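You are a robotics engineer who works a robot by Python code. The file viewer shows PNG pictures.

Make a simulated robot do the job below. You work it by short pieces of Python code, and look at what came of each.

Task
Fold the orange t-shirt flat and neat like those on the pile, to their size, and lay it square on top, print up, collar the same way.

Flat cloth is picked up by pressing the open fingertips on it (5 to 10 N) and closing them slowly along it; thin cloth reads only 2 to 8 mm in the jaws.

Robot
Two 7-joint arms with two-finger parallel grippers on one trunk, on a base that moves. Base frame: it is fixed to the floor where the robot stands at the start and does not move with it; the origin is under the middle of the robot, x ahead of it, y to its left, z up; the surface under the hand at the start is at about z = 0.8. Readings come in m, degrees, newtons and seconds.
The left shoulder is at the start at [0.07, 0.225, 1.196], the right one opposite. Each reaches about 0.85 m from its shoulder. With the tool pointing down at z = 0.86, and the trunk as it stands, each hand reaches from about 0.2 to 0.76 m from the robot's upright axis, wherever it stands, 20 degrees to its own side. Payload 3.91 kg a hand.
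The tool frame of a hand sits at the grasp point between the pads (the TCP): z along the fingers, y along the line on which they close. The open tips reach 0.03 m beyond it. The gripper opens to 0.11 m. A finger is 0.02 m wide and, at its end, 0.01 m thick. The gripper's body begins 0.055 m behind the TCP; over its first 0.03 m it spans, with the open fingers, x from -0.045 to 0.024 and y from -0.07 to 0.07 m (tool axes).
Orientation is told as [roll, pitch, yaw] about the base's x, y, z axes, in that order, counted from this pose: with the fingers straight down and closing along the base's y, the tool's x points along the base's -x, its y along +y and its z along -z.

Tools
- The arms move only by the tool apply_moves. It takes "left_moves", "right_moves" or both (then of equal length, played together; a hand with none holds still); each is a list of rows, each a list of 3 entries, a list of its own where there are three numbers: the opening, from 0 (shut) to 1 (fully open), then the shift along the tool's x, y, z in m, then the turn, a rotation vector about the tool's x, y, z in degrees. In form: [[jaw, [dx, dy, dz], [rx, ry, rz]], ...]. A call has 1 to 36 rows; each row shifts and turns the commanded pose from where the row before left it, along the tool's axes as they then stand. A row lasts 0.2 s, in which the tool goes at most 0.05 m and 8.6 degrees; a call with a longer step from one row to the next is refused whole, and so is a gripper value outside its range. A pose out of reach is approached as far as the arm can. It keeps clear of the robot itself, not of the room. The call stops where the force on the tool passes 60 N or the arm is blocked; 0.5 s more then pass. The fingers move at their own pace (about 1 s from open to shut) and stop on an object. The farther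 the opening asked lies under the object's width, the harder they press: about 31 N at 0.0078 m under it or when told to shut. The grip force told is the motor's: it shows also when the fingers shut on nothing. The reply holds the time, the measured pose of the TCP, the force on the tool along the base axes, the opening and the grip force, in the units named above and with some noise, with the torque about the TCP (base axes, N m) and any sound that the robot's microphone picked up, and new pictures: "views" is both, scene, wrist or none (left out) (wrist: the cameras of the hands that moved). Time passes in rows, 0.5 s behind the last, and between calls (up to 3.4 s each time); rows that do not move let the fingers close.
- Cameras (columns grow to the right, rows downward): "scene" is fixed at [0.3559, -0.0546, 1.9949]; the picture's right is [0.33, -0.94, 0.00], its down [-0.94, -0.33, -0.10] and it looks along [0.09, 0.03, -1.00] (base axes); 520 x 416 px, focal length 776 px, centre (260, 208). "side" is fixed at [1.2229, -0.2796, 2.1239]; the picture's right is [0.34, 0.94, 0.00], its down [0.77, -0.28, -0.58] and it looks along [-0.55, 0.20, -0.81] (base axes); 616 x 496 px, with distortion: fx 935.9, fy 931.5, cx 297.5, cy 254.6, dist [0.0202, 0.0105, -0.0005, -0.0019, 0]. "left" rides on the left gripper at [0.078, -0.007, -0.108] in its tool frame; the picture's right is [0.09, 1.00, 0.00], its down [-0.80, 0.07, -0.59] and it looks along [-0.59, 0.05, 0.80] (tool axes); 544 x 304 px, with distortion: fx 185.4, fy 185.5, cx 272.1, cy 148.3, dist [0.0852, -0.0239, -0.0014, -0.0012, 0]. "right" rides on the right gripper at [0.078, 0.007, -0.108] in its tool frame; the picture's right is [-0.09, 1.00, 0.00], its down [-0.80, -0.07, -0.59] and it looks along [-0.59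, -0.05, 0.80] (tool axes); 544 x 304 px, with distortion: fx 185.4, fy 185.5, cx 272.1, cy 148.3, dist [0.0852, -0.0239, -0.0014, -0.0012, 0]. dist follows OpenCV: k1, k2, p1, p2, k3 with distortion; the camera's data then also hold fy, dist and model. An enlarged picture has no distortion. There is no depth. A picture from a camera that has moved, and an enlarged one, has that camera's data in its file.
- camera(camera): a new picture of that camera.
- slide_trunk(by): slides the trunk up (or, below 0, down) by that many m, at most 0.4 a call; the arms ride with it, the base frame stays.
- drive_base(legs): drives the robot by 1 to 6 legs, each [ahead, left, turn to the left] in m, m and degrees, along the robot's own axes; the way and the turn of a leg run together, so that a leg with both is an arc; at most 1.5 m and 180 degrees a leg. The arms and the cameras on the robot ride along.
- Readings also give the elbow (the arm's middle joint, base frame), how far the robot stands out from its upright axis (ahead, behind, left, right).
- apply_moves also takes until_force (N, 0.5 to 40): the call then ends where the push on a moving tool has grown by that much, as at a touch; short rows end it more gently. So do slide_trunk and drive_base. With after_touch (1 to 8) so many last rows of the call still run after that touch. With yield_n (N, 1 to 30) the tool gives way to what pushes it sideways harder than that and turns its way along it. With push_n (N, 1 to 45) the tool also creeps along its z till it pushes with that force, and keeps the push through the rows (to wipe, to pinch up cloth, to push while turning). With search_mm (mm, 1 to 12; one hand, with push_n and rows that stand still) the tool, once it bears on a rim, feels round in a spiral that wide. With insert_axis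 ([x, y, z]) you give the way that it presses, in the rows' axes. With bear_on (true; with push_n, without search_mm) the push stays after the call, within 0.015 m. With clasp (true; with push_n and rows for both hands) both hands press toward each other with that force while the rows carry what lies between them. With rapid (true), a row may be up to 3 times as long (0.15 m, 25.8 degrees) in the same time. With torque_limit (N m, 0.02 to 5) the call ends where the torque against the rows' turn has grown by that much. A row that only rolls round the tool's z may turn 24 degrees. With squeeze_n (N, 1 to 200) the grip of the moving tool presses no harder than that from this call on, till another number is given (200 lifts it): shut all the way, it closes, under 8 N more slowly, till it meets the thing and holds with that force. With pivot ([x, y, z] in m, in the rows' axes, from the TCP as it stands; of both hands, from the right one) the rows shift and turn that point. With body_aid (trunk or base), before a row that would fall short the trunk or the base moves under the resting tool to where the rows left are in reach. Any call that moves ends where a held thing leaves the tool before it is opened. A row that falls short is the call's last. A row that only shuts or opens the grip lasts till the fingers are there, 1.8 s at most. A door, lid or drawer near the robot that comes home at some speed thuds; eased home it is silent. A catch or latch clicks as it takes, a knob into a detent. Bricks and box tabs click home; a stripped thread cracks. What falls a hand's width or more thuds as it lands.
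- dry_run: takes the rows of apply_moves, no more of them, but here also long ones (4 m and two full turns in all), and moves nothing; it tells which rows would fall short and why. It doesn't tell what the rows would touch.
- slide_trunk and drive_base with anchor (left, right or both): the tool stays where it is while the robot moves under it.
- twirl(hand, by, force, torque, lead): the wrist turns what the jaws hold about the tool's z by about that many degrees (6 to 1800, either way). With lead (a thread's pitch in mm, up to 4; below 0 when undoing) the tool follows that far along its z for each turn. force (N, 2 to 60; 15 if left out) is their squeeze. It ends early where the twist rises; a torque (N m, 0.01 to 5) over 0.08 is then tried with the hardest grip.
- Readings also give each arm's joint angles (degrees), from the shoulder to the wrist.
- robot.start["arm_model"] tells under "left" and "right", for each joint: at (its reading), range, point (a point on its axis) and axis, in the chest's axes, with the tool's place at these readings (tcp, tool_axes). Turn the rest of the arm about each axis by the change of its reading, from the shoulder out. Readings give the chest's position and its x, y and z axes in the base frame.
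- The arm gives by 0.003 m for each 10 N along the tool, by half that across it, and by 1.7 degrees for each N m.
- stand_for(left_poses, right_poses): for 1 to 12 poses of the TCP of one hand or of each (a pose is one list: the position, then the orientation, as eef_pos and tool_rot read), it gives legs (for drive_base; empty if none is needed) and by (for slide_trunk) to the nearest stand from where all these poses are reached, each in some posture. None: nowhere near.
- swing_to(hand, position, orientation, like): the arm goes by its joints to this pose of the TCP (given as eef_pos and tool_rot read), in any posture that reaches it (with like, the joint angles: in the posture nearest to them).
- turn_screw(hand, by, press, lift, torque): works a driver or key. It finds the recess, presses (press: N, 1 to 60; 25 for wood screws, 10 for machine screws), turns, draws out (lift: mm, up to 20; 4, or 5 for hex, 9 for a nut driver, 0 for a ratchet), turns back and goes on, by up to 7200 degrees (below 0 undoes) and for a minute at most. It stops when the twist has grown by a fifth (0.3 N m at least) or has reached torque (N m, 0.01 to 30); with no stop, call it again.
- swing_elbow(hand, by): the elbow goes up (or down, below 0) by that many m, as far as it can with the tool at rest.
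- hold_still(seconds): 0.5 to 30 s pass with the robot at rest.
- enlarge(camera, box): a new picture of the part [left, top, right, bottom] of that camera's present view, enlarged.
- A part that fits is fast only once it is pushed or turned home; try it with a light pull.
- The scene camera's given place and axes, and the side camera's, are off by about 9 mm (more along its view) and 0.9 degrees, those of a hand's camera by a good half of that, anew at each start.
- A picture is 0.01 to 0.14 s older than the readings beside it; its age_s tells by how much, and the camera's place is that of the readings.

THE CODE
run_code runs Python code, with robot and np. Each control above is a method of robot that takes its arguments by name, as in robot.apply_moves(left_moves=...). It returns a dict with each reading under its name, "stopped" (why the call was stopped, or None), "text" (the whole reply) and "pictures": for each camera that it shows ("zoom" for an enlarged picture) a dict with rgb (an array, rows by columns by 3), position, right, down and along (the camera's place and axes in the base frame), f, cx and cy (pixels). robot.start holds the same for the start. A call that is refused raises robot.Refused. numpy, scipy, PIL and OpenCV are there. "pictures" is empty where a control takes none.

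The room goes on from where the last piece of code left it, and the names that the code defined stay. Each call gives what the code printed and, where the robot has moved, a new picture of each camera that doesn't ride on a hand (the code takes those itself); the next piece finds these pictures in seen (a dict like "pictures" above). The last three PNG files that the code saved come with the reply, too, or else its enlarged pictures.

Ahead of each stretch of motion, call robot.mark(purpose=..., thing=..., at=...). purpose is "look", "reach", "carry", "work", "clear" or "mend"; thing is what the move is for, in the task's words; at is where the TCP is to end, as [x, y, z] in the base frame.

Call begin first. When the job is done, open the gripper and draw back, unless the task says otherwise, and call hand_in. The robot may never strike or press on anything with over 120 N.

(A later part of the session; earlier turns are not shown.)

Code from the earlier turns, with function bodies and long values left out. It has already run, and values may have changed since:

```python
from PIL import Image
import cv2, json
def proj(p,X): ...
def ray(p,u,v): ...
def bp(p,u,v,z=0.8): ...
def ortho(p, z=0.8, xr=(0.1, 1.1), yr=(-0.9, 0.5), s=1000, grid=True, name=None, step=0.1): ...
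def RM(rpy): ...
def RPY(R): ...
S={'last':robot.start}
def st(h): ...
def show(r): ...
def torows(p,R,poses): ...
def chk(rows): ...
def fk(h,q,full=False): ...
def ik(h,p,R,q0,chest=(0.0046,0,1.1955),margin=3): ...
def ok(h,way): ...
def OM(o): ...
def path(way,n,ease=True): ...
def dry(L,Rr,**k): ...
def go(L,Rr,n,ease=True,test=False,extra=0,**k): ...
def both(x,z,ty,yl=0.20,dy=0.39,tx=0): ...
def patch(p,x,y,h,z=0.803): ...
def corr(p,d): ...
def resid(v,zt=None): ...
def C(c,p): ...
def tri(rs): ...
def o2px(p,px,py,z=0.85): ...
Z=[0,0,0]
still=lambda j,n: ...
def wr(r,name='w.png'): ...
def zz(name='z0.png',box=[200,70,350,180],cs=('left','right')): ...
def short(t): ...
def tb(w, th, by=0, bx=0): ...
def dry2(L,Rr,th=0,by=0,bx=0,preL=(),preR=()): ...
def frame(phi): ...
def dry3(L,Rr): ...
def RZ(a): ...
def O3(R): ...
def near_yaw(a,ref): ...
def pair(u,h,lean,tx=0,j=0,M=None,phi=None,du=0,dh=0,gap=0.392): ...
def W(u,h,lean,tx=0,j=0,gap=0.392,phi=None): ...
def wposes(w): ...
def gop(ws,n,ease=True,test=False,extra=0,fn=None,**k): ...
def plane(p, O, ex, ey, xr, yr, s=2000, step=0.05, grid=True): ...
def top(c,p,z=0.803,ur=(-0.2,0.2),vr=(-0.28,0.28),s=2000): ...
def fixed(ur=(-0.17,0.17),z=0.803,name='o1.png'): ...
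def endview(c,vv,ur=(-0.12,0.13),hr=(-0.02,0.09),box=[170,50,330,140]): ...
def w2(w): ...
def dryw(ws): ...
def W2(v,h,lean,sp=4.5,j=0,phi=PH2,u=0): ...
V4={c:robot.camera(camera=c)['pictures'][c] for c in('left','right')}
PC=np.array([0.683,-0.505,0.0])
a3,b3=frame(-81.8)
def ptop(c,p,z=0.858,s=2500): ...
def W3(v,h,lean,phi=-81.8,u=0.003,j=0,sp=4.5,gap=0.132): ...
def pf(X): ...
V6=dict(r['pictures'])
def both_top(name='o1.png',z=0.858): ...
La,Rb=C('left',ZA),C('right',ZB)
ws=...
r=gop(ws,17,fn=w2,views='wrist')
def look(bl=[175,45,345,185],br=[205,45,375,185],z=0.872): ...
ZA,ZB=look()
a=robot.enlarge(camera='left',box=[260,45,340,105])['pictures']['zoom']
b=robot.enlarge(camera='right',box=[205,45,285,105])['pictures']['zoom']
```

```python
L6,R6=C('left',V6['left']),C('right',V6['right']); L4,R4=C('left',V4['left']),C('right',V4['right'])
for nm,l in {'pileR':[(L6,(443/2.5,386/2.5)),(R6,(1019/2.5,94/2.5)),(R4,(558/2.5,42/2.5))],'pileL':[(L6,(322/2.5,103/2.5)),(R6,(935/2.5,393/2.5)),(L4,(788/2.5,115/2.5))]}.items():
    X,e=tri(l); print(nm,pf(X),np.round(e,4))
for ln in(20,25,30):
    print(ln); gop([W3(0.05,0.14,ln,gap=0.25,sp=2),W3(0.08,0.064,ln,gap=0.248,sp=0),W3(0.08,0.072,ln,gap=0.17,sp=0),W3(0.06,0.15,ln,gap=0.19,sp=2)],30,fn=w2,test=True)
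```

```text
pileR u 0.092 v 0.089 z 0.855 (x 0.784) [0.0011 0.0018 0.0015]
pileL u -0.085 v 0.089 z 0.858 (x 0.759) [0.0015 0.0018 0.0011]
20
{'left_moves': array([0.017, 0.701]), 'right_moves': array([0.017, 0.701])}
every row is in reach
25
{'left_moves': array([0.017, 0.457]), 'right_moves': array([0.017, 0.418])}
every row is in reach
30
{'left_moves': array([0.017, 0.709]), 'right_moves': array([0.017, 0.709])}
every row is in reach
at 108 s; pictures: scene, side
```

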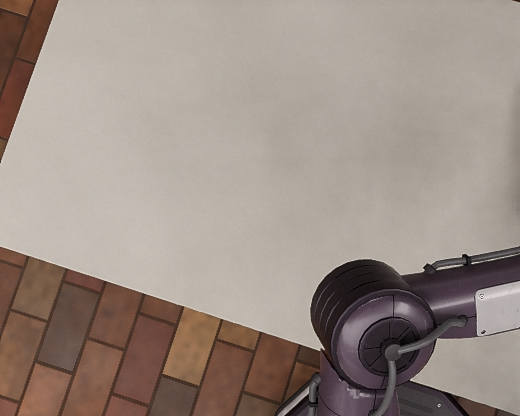

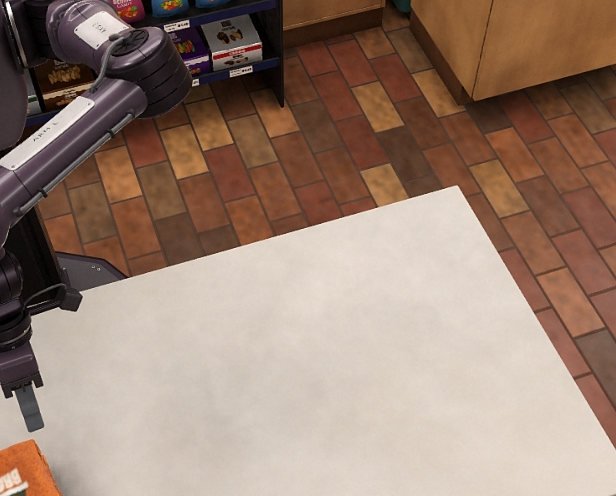

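```python
for ln in(0,5,10,14):
    print(ln); gop([W3(0.03,0.14,ln+5,gap=0.25,sp=2),W3(0.066,0.060,ln,gap=0.248,sp=0),W3(0.066,0.068,ln,gap=0.17,sp=0),W3(0.05,0.13,ln+4,gap=0.19,sp=2)],30,fn=w2,test=True)
```

```text
0
{'left_moves': array([0.016, 2.354]), 'right_moves': array([0.016, 2.354])}
left hand would fall short: row 12, 13, 14, 15, 16, 17, 18, 19, 21, 22, 23 (row 12: joint 3 at its end (1 is at the shoulder); short by 0.004 m and 0.0 degrees; another posture of the arm reaches the last pose; with body_aid the robot looks for a place from which the rows are in reach)
right hand would fall short: row 10, 11, 12, 13, 14, 15, 16, 17, 18, 19 (row 10: joint 3 at its end (1 is at the shoulder); short by 0.003 m and 0.0 degrees; no clear posture reaches the last pose from here; it does with the base 0.1 m ahead and 0.0 to the left; it does with the tool turned by [4.0, -30.0, -1.0] degrees about the base axes; with body_aid the robot looks for a place from which the rows are in reach)
5
{'left_moves': array([0.016, 1.709]), 'right_moves': array([0.016, 1.709])}
left hand would fall short: row 14, 15, 16, 17, 18, 19, 21, 22, 23 (row 14: joint 3 at its end (1 is at the shoulder); short by 0.003 m and 0.0 degrees; another posture of the arm reaches the last pose; with body_aid the robot looks for a place from which the rows are in reach)
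right hand would fall short: row 13, 14, 15, 16, 17, 18, 19 (row 13: joint 3 at its end (1 is at the shoulder); short by 0.013 m and 1.0 degrees; another posture of the arm reaches the last pose; with body_aid the robot looks for a place from which the rows are in reach)
10
{'left_moves': array([0.016, 1.068]), 'right_moves': array([0.016, 1.068])}
left hand would fall short: row 17, 18, 19, 21, 22, 23 (row 17: joint 3 at its end (1 is at the shoulder); short by 0.013 m and 1.0 degrees; another posture of the arm reaches the last pose; with body_aid the robot looks for a place from which the rows are in reach)
right hand would fall short: row 18, 19 (row 18: the arm is stretched; short by 0.006 m and 0.0 degrees; another posture of the arm reaches the last pose; with body_aid the robot looks for a place from which the rows are in reach)
14
{'left_moves': array([0.016, 1.045]), 'right_moves': array([0.016, 1.045])}
every row is in reach
at 108 s; pictures: scene, side
```

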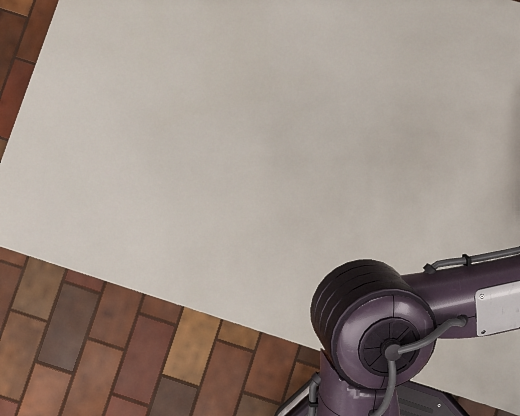

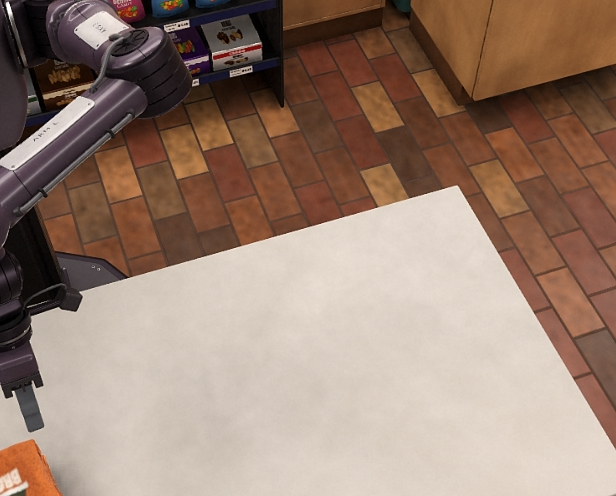

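```python
ws=[W3(0.03,0.15,20,gap=0.242,sp=2,j=0.1),W3(0.070,0.085,16,gap=0.248,sp=0,j=0.1),W3(0.072,0.056,15.5,gap=0.246,sp=0,j=0.1)]
robot.mark(purpose='reach',thing='spread corners of the folded orange t-shirt',at=w2(ws[-1])[0][0])
r=gop(ws,13,fn=w2,views='wrist')
if r:
    wr(r); VA=dict(r['pictures'])
    ZA,ZB=look([170,60,370,190],[175,60,375,190])
```

```text
{'left_moves': array([0.02 , 1.313]), 'right_moves': array([0.02 , 1.313])}
left hand would fall short: row 12 (row 12: joint 3 at its end (1 is at the shoulder); short by 0.008 m and 0.0 degrees; another posture of the arm reaches the last pose; with body_aid the robot looks for a place from which the rows are in reach)
at 108 s; pictures: scene, side
```

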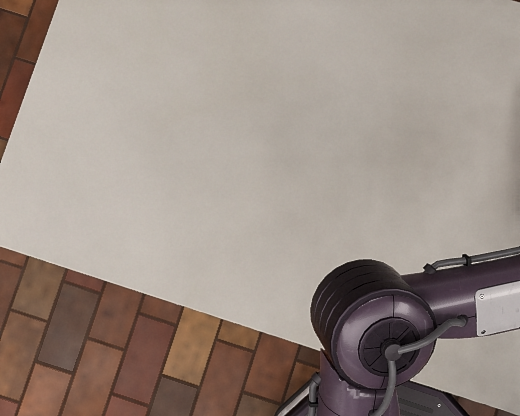

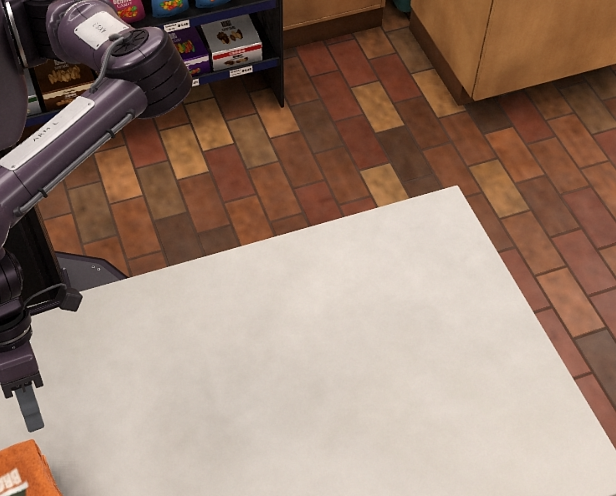

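```python
ws=[W3(0.03,0.15,22,gap=0.242,sp=2,j=0.07),W3(0.072,0.085,20,gap=0.248,sp=0,j=0.07),W3(0.074,0.057,20,gap=0.246,sp=0,j=0.07)]
robot.mark(purpose='reach',thing='spread corners of the folded orange t-shirt',at=w2(ws[-1])[0][0])
r=gop(ws,13,fn=w2,views='wrist')
if r:
    wr(r); VA=dict(r['pictures'])
    ZA,ZB=look([170,60,370,190],[175,60,375,190])
```

```text
{'left_moves': array([0.02 , 0.883]), 'right_moves': array([0.02 , 0.883])}
every row is in reach
t 111.8 stopped None
left [0.7323, -0.3774, 0.8852] [20.0, 0.2, -81.5] F [-0.8, 0.0, -1.9] w 0.0073 g 0.1 q [89.7, -9.8, -130.1, 21.4, -57.6, 21.1, 53.0]
right [0.769, -0.6187, 0.8851] [-20.1, 0.3, 98.2] F [0.5, -1.1, -0.6] w 0.0091 g 0.1 q [86.5, -4.9, -145.6, 12.7, -42.2, 40.6, 40.8]
aim [ 0.729  -0.3771  0.8852] [ 0.7641 -0.6206  0.8852]
at 112 s; pictures: scene, side, w.png, z0.png, o1.png
```

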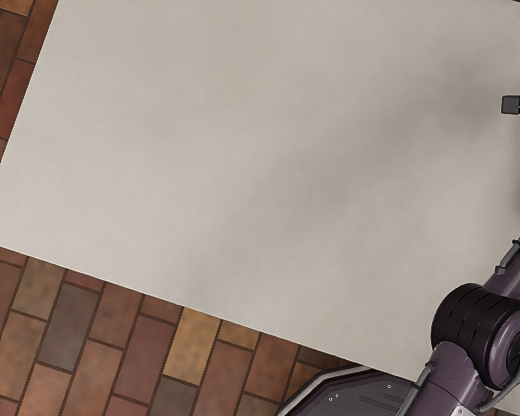

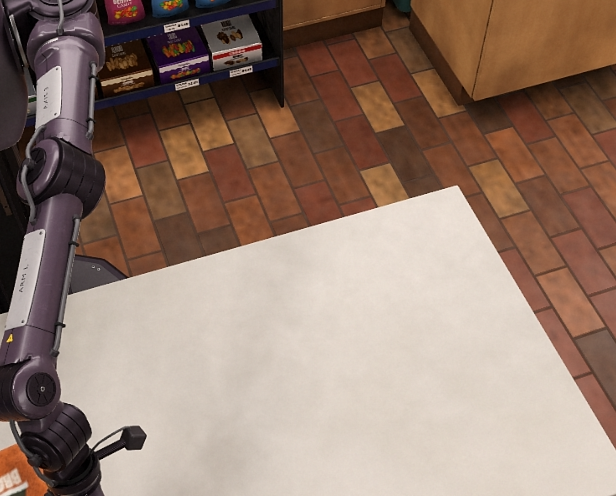

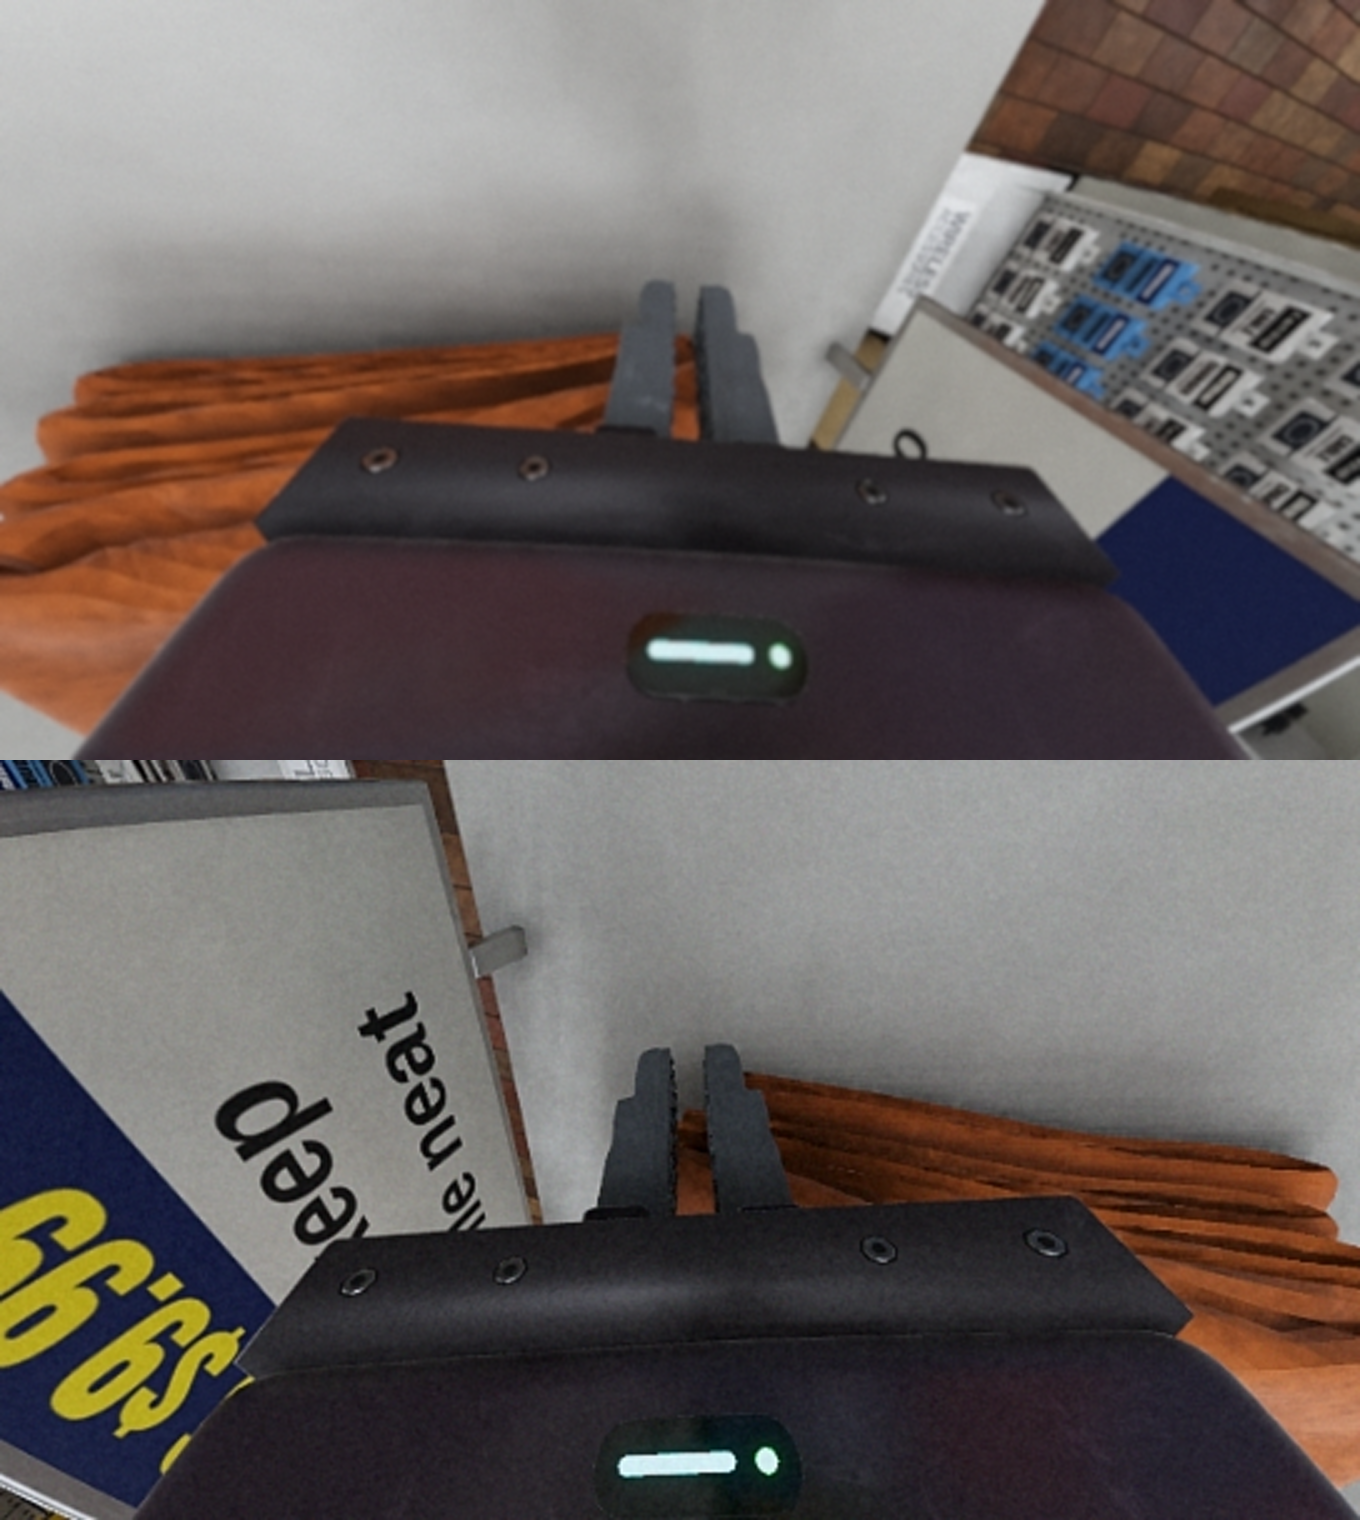

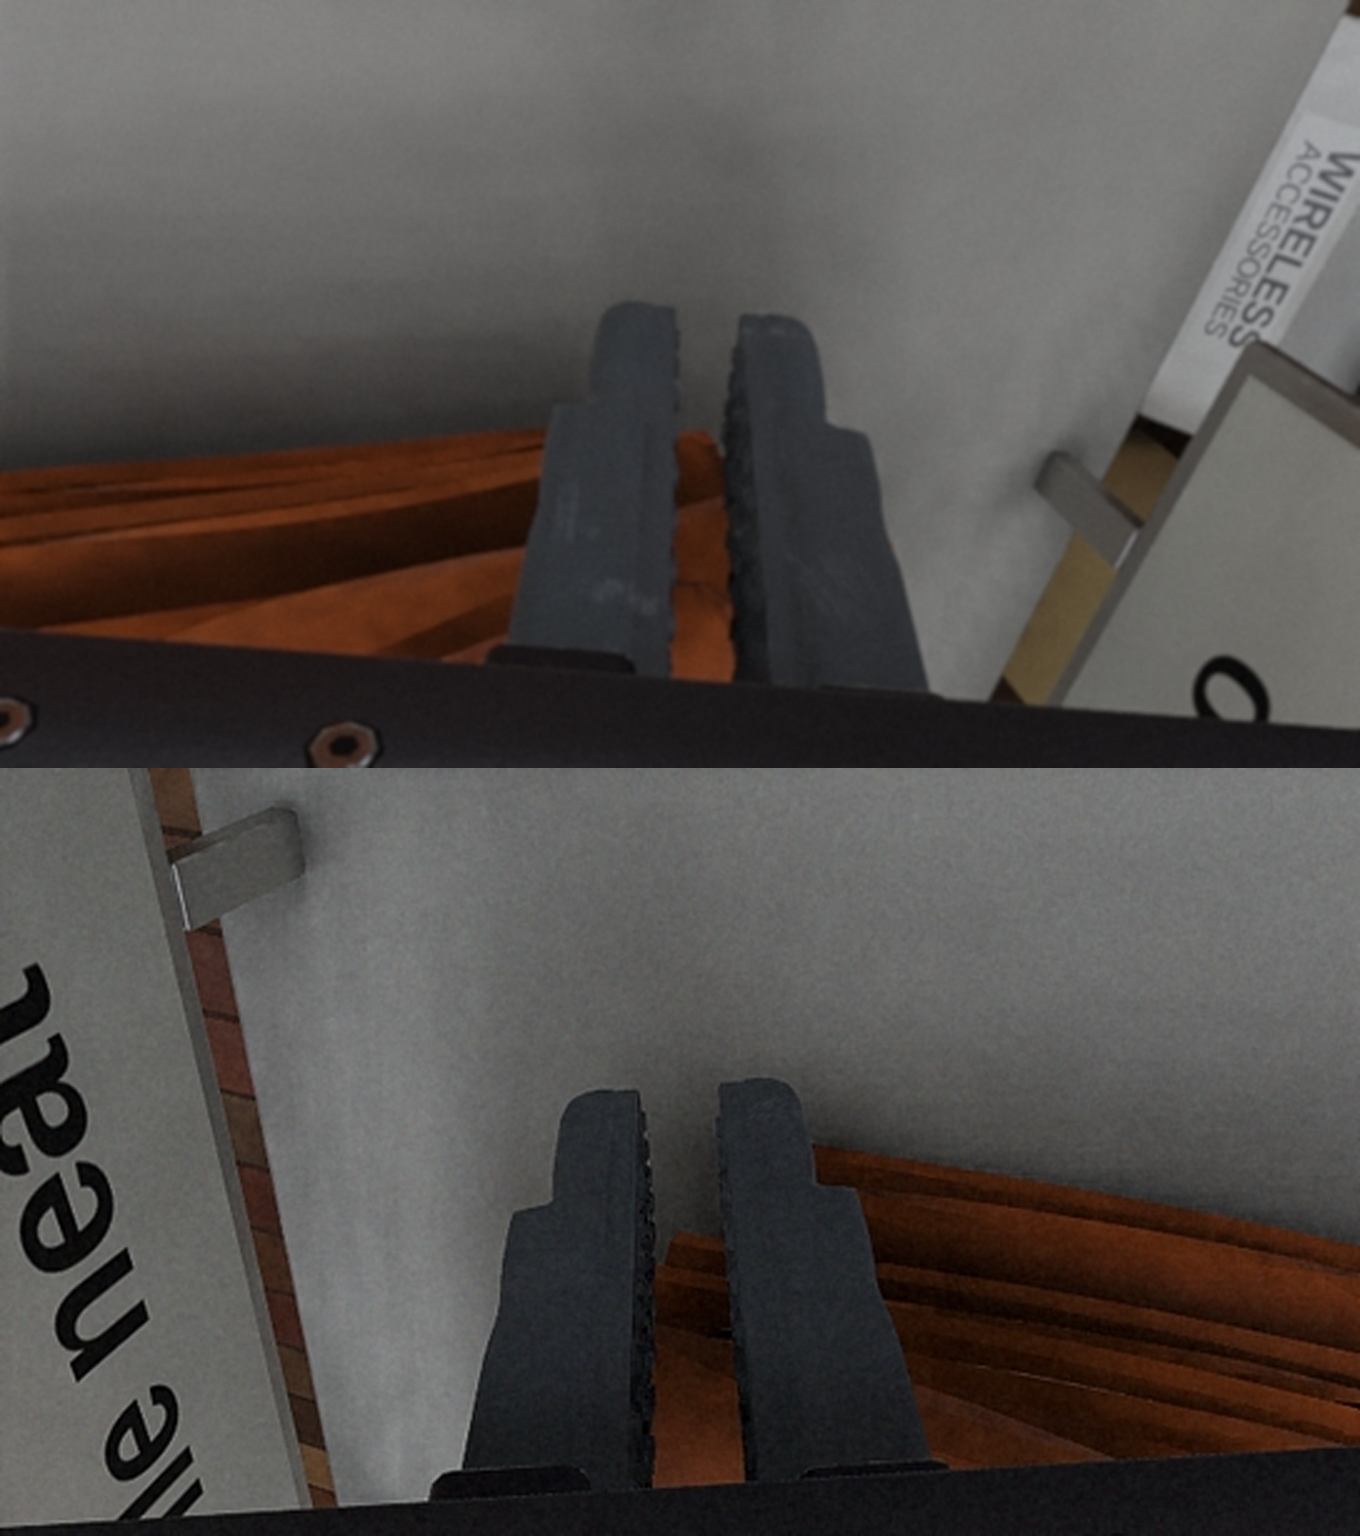

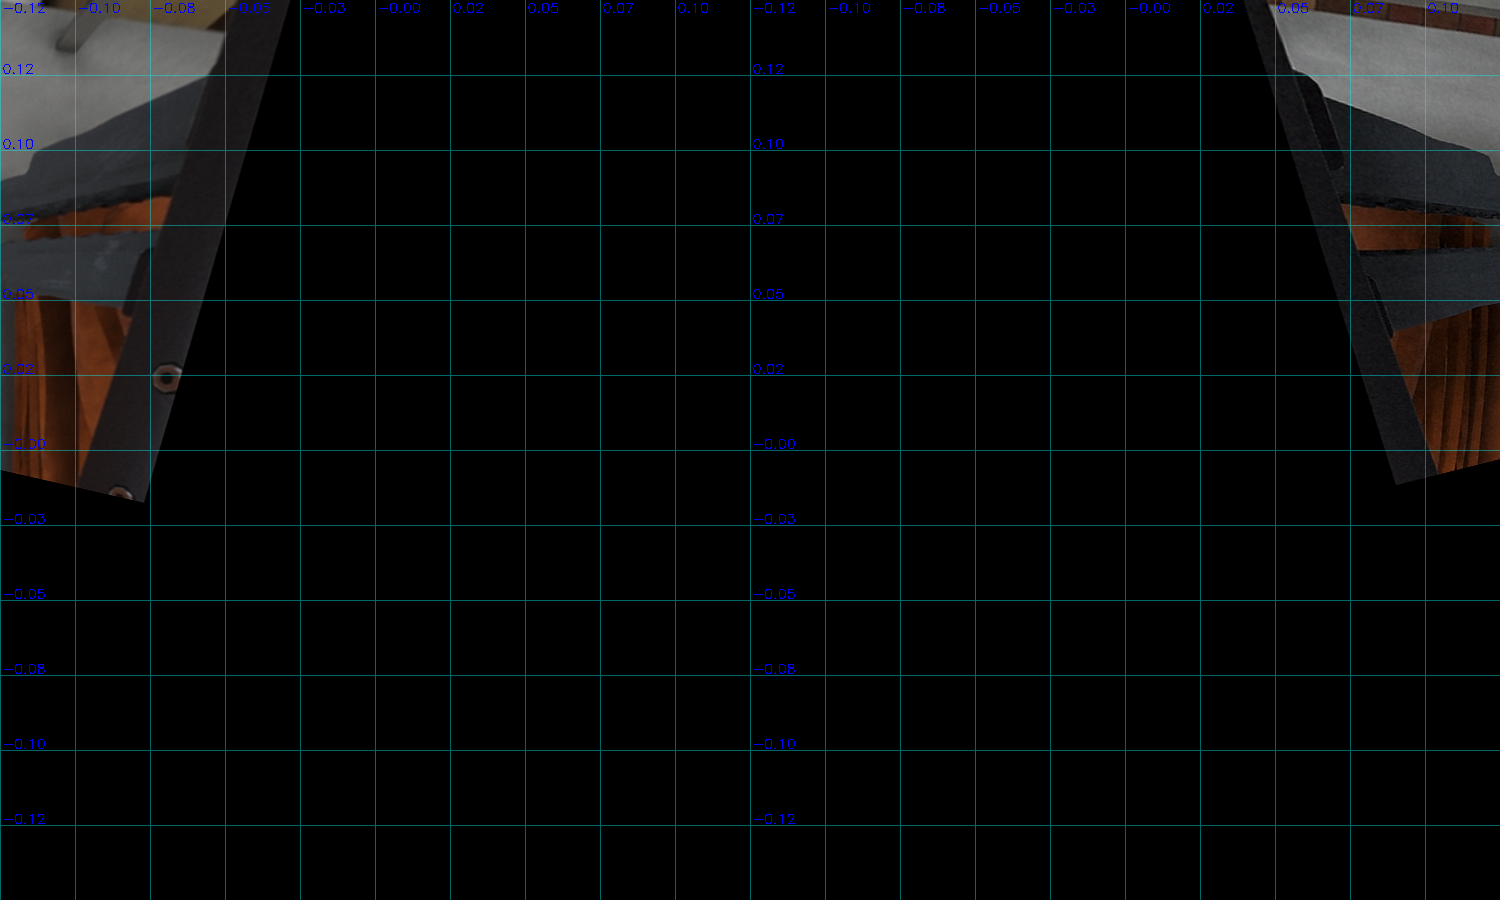

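```python
ws=[W3(0.074,0.061,20,gap=0.216,sp=0,j=0.07),W3(0.074,0.0675,20,gap=0.196,sp=0,j=0.07),W3(0.074,0.069,20,gap=0.172,sp=0,j=0.07)]
robot.mark(purpose='work',thing='pat the corners of the folded orange t-shirt square',at=w2(ws[-1])[0][0])
r=gop(ws,10,fn=w2,views='wrist')
if r:
    wr(r); VB=dict(r['pictures'])
    zz(box=[170,70,370,190])
```

```text
{'left_moves': array([0.005, 0.361]), 'right_moves': array([0.005, 0.316])}
every row is in reach
t 115.4 stopped None
left [0.7323, -0.4128, 0.8975] [19.9, -0.2, -81.9] F [-0.5, 0.6, -1.8] w 0.0073 g 0.1 q [89.5, -16.9, -143.4, 16.5, -53.4, 33.1, 62.0]
right [0.7581, -0.5849, 0.897] [-20.1, -0.4, 98.3] F [1.7, -1.7, -0.7] w 0.0075 g 0.0 q [91.0, -3.9, -136.4, 21.4, -47.8, 32.4, 38.4]
aim [ 0.7342 -0.4138  0.8972] [ 0.7588 -0.584   0.8972]
at 115 s; pictures: scene, side, w.png, z0.png
```

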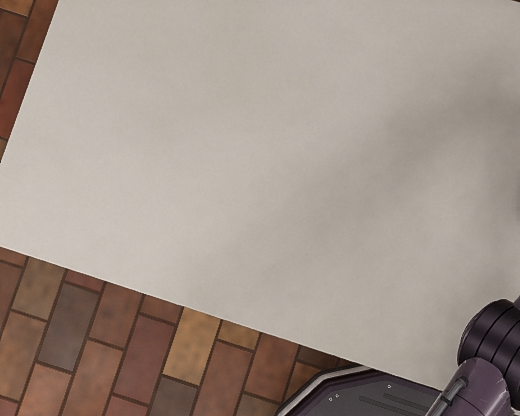

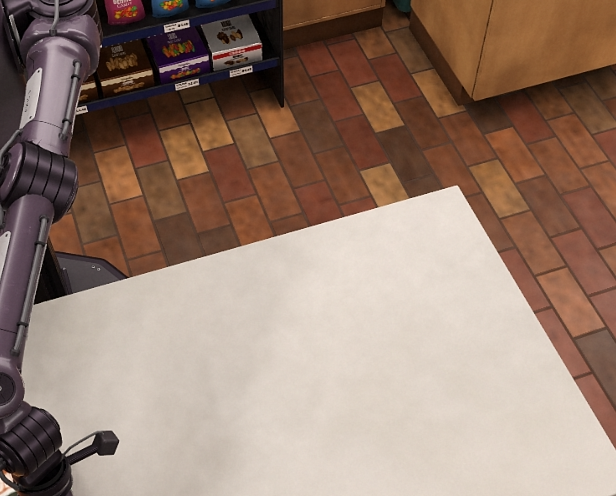

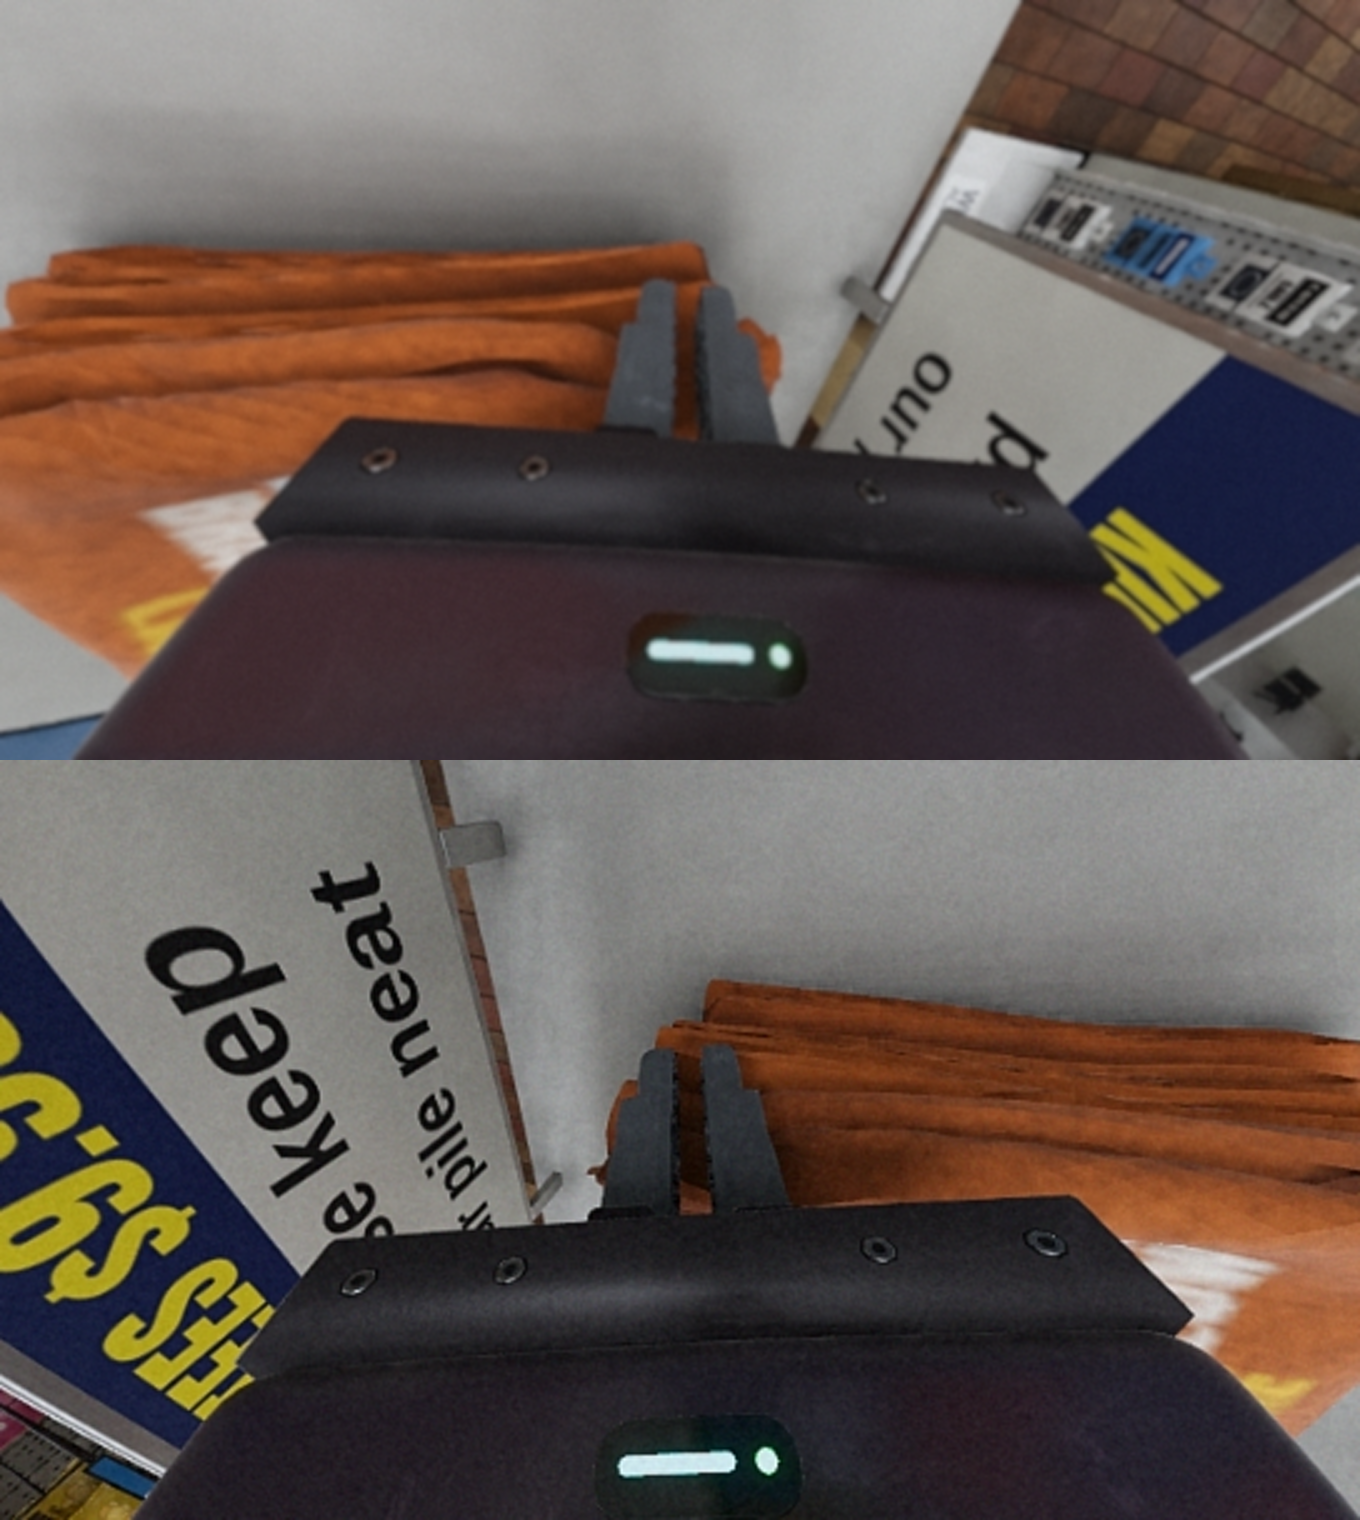

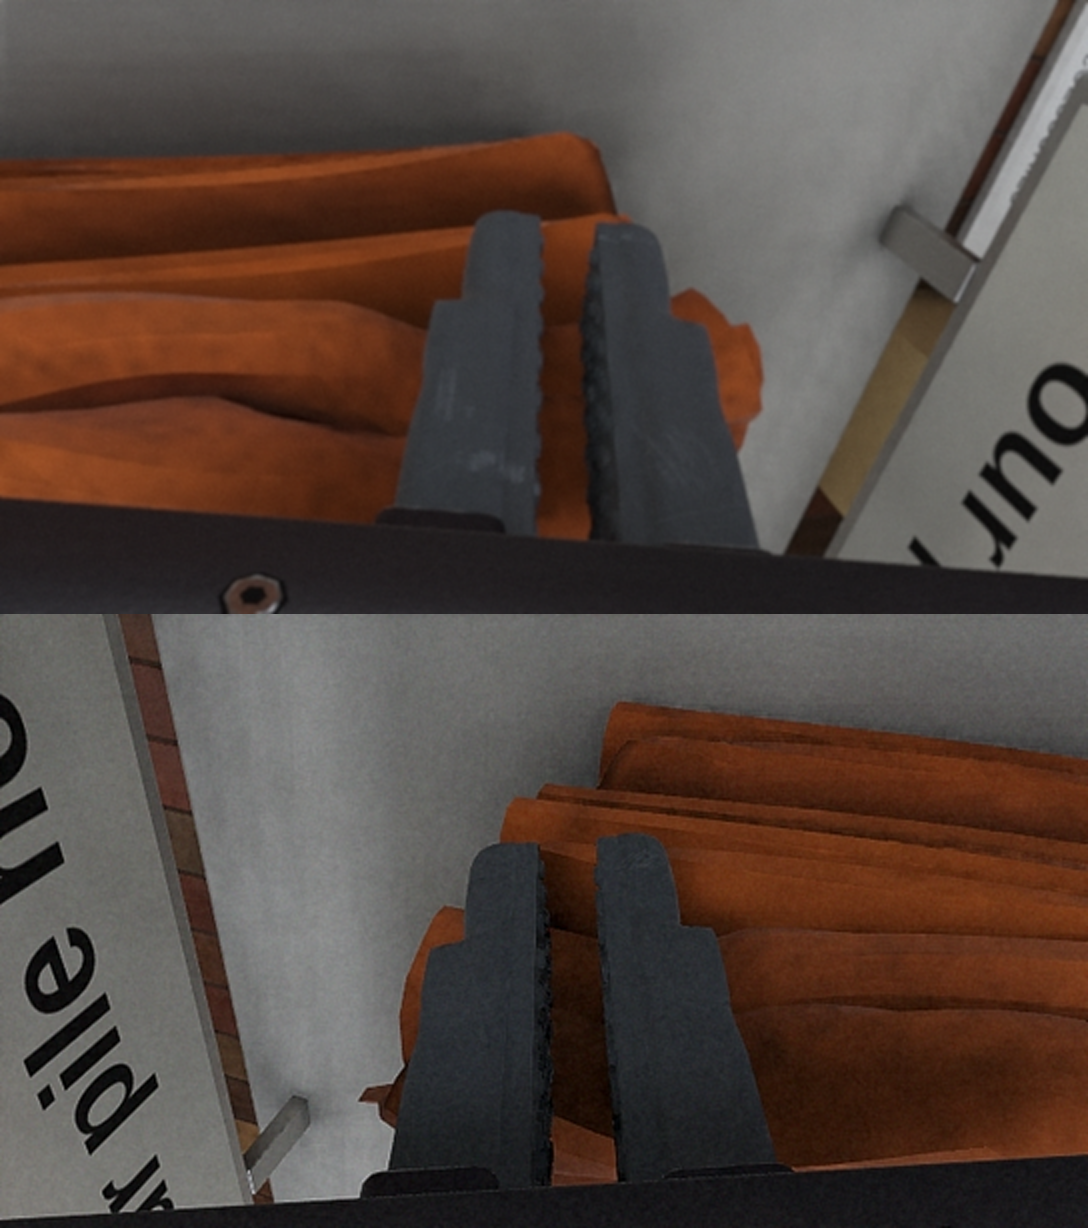

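```python
ws=[W3(0.072,0.076,20,gap=0.20,sp=0,j=0.07),W3(0.06,0.105,21,gap=0.226,sp=1,j=0.07),W3(-0.01,0.18,23,gap=0.21,sp=3,j=0.07),W3(-0.07,0.225,22,gap=0.19,sp=4.5,j=0.07)]
robot.mark(purpose='clear',thing='folded orange t-shirt on the pile',at=w2(ws[-1])[0][0])
r=gop(ws,16,fn=w2,views='wrist')
if r:
    VC=dict(r['pictures']); ZA,ZB=look([175,40,345,180],[205,40,375,180])
```

```text
{'left_moves': array([0.017, 0.77 ]), 'right_moves': array([0.017, 0.77 ])}
every row is in reach
t 119.6 stopped None
left [0.5873, -0.4239, 1.0516] [22.4, -3.6, -83.3] F [-0.7, 1.7, 2.2] w 0.0073 g 0.0 q [120.6, 13.9, -113.3, 86.9, -68.1, 8.8, 80.8]
right [0.6138, -0.6162, 1.0534] [-22.0, -3.9, 99.8] F [1.7, -0.5, -1.5] w 0.0075 g 0.0 q [117.1, 35.6, -110.8, 88.7, -66.8, 9.2, 46.1]
aim [ 0.5892 -0.4232  1.0527] [ 0.6169 -0.6159  1.0527]
at 120 s; pictures: scene, side, z0.png, o1.png
```

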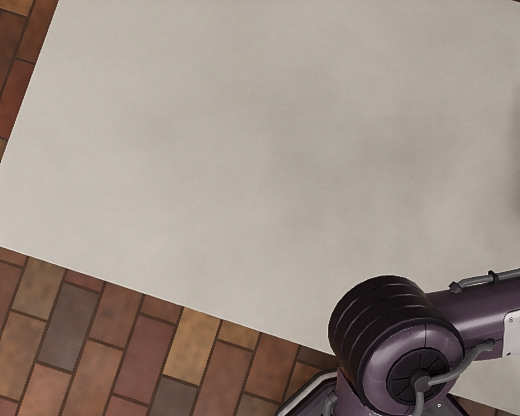

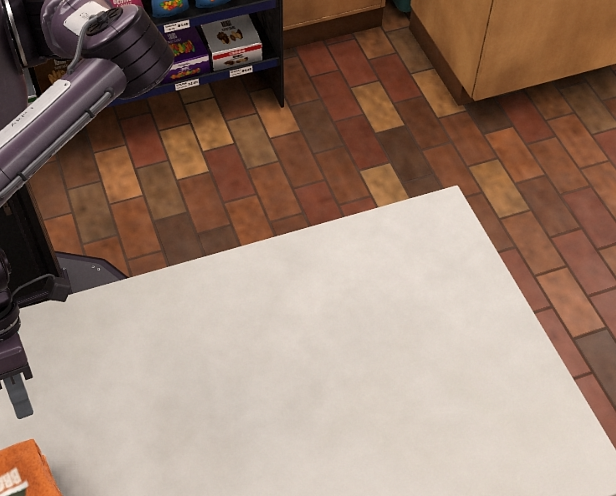

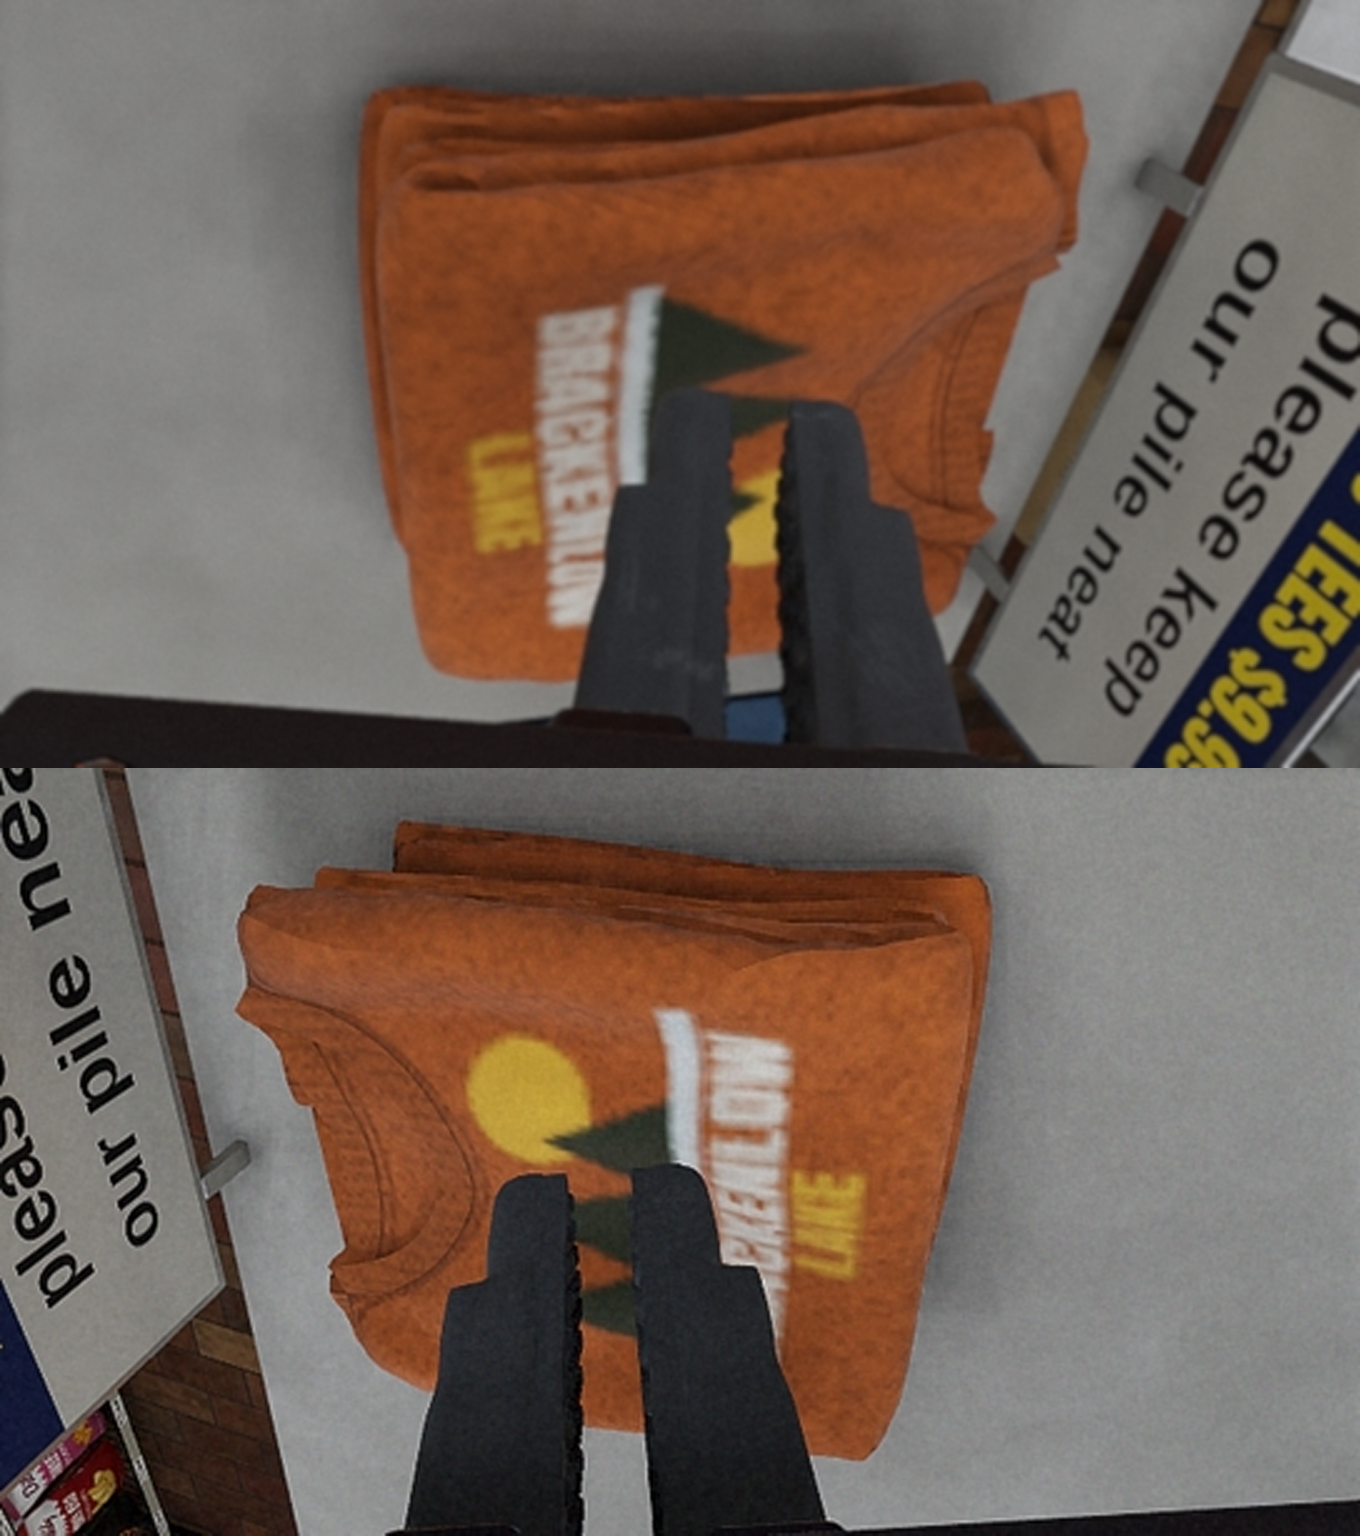

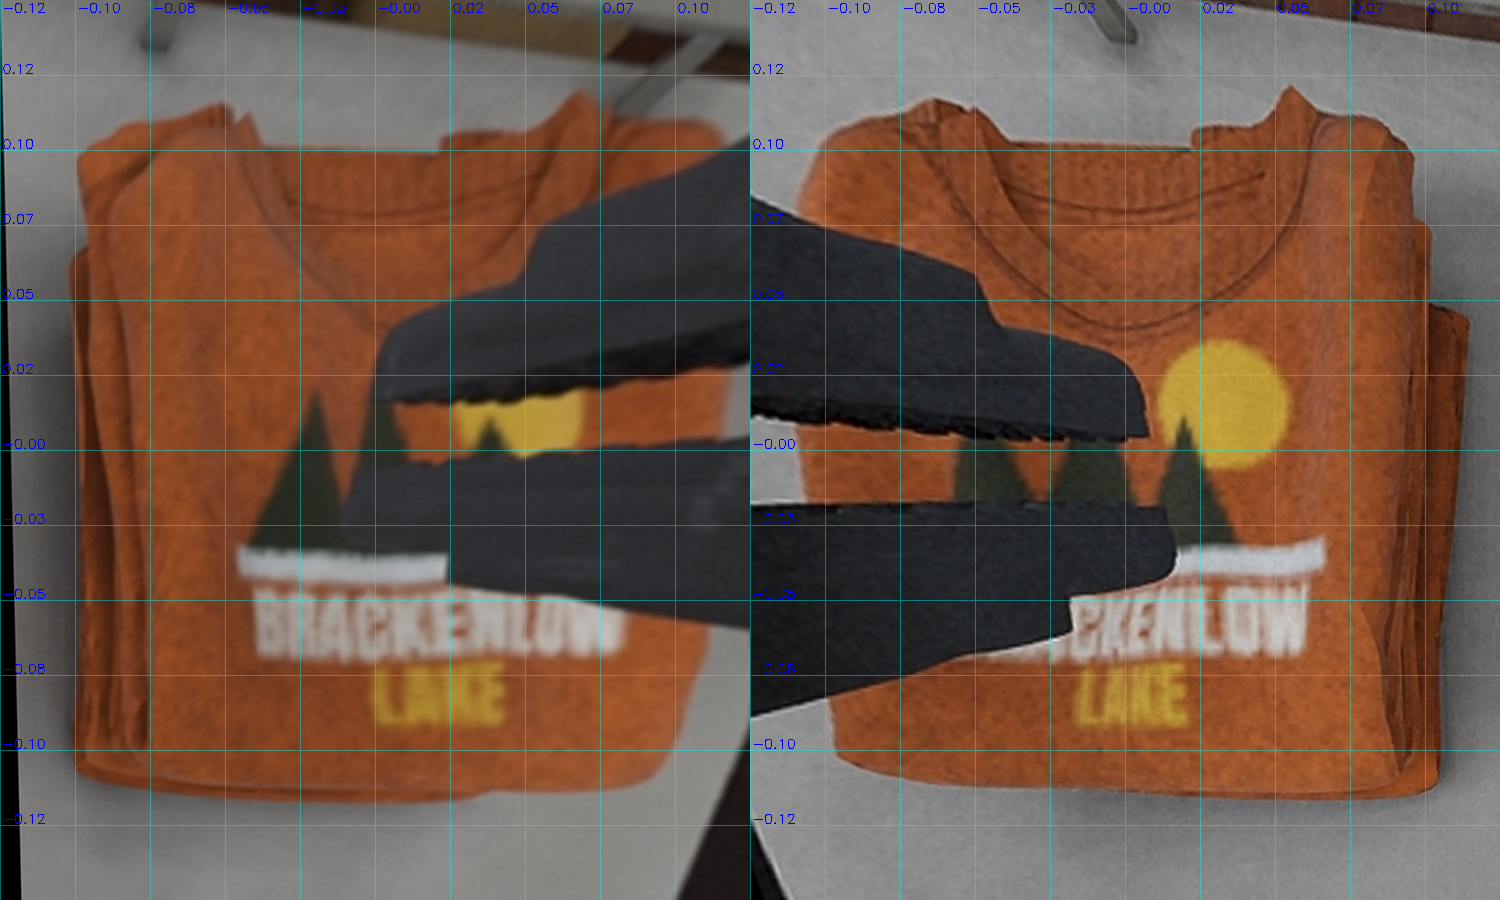

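```python
def multi(c,boxes,n=4):
    out=[]
    for b in boxes:
        ps=[robot.enlarge(camera=c,box=b)['pictures']['zoom'] for _ in range(n)]
        p=dict(ps[0]); p['rgb']=np.mean([q['rgb'].astype(np.float32) for q in ps],0).astype(np.float32); out.append(p)
    return out
A_=multi('left',[[205,45,335,170]])[0]; B_=multi('right',[[215,45,345,175]])[0]
print(pf(C('left',A_)['position']),pf(C('right',B_)['position']))
La,Rb=C('left',ZA),C('right',ZB)
for nm,l in {'tipR':[(La,(995/2.5,520/2.5)),(Rb,(235/2.5,(1010-768)/2.5))],'tipL':[(La,(1061/2.5,267/2.5)),(Rb,(330/2.5,(1266-768)/2.5))],'tree3':[(La,(763/2.5,497/2.5)),(Rb,(543/2.5,(1141-768)/2.5))],'hemflapR':[(La,(984/2.5,430/2.5)),(Rb,(298/2.5,(1104-768)/2.5))],'lakeE':[(La,(478/2.5,553/2.5)),(Rb,(864/2.5,(1175-768)/2.5))],'W':[(La,(550/2.5,626/2.5)),(Rb,(791/2.5,(1041-768)/2.5))]}.items():
    X,e=tri(l); print(nm,pf(X),np.round(e,4))
def hmap(A_,B_,zs=np.arange(0.85,0.915,0.001)):
    sc=[]
    for z in zs:
        im=[]
        for c,p in(('left',A_),('right',B_)):
            g=plane(C(c,p),PC+[0,0,z],a3,b3,(-0.125,0.125),(-0.13,0.13),1000,grid=False).astype(np.float32)
            g=np.log(g.sum(2)+20); im.append(cv2.GaussianBlur(g,(0,0),1.0)-cv2.GaussianBlur(g,(0,0),3))
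        f=lambda x:cv2.GaussianBlur(x,(0,0),5)
        sc.append(f(im[0]*im[1])/np.sqrt(f(im[0]**2)*f(im[1]**2)+1e-12))
    sc=np.array(sc); return zs[sc.argmax(0)],sc.max(0)
H,Q=hmap(A_,B_)
print('v\\u ',' '.join('%4d'%u for u in range(-90,100,15)))
for vv in range(105,-111,-15):
    print('%4d'%vv,' '.join(('%4d'%round((H[130-vv,125+u]-0.8)*1000) if Q[130-vv,125+u]>0.55 else '   .') for u in range(-90,100,15)))
Image.fromarray(np.vstack([cv2.resize(q['rgb'].astype(np.uint8),None,fx=2,fy=2,interpolation=cv2.INTER_CUBIC) for q in(A_,B_)])).save('z0.png')
```

```text
u -0.177 v -0.130 z 1.147 (x 0.529) u 0.184 v -0.126 z 1.145 (x 0.584)
tipR u 0.060 v 0.112 z 0.882 (x 0.802) [0.0006 0.0006]
tipL u -0.045 v 0.108 z 0.878 (x 0.783) [0.0001 0.0001]
tree3 u 0.027 v 0.004 z 0.886 (x 0.691) [0.0002 0.0002]
hemflapR u 0.023 v 0.103 z 0.872 (x 0.788) [0.0021 0.0021]
lakeE u 0.030 v -0.094 z 0.888 (x 0.595) [0.0003 0.0003]
W u 0.067 v -0.072 z 0.888 (x 0.622) [0.0003 0.0003]
code55:19: RuntimeWarning: invalid value encountered in log
  g=np.log(g.sum(2)+20); im.append(cv2.GaussianBlur(g,(0,0),1.0)-cv2.GaussianBlur(g,(0,0),3))
v\u   -90  -75  -60  -45  -30  -15    0   15   30   45   60   75   90
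 105    .   84    .    .    .   62   61    .    .   81   81    .    .
  90    .   88    .   71    .   67   71    .    .    .   67    .    .
  75    .    .    .    .   78    .    .   77    .   64  109    .    .
  60    .    .    .    .    .    .    .    .    .    .    .    .    .
  45    .    .    .    .    .    .    .    .    .    .    .    .    .
  30    .    .    .    .    .    .   52    .    .    .  115    .    .
  15    .    .    .    .    .    .    .    .    .    .    .    .    .
   0    .    .    .    .    .    .    .    .   86   59    .    .    .
 -15    .    .    .    .   64   84    .    .    .    .    .    .    .
 -30    .    .    .    .    .    .    .    .    .    .    .    .    .
 -45    .    .    .    .   54    .    .  107   62   65    .    .    .
 -60    .    .    .    .    .   56    .  106   71    .    .    .    .
 -75    .    .    .    .   63   82   83   88   88    .    .    .    .
 -90    .    .    .    .   85   84   84   88   88    .    .    .    .
-105    .    .    .    .    .    .    .   54   54    .    .    .    .
at 120 s; pictures: z0.png
```

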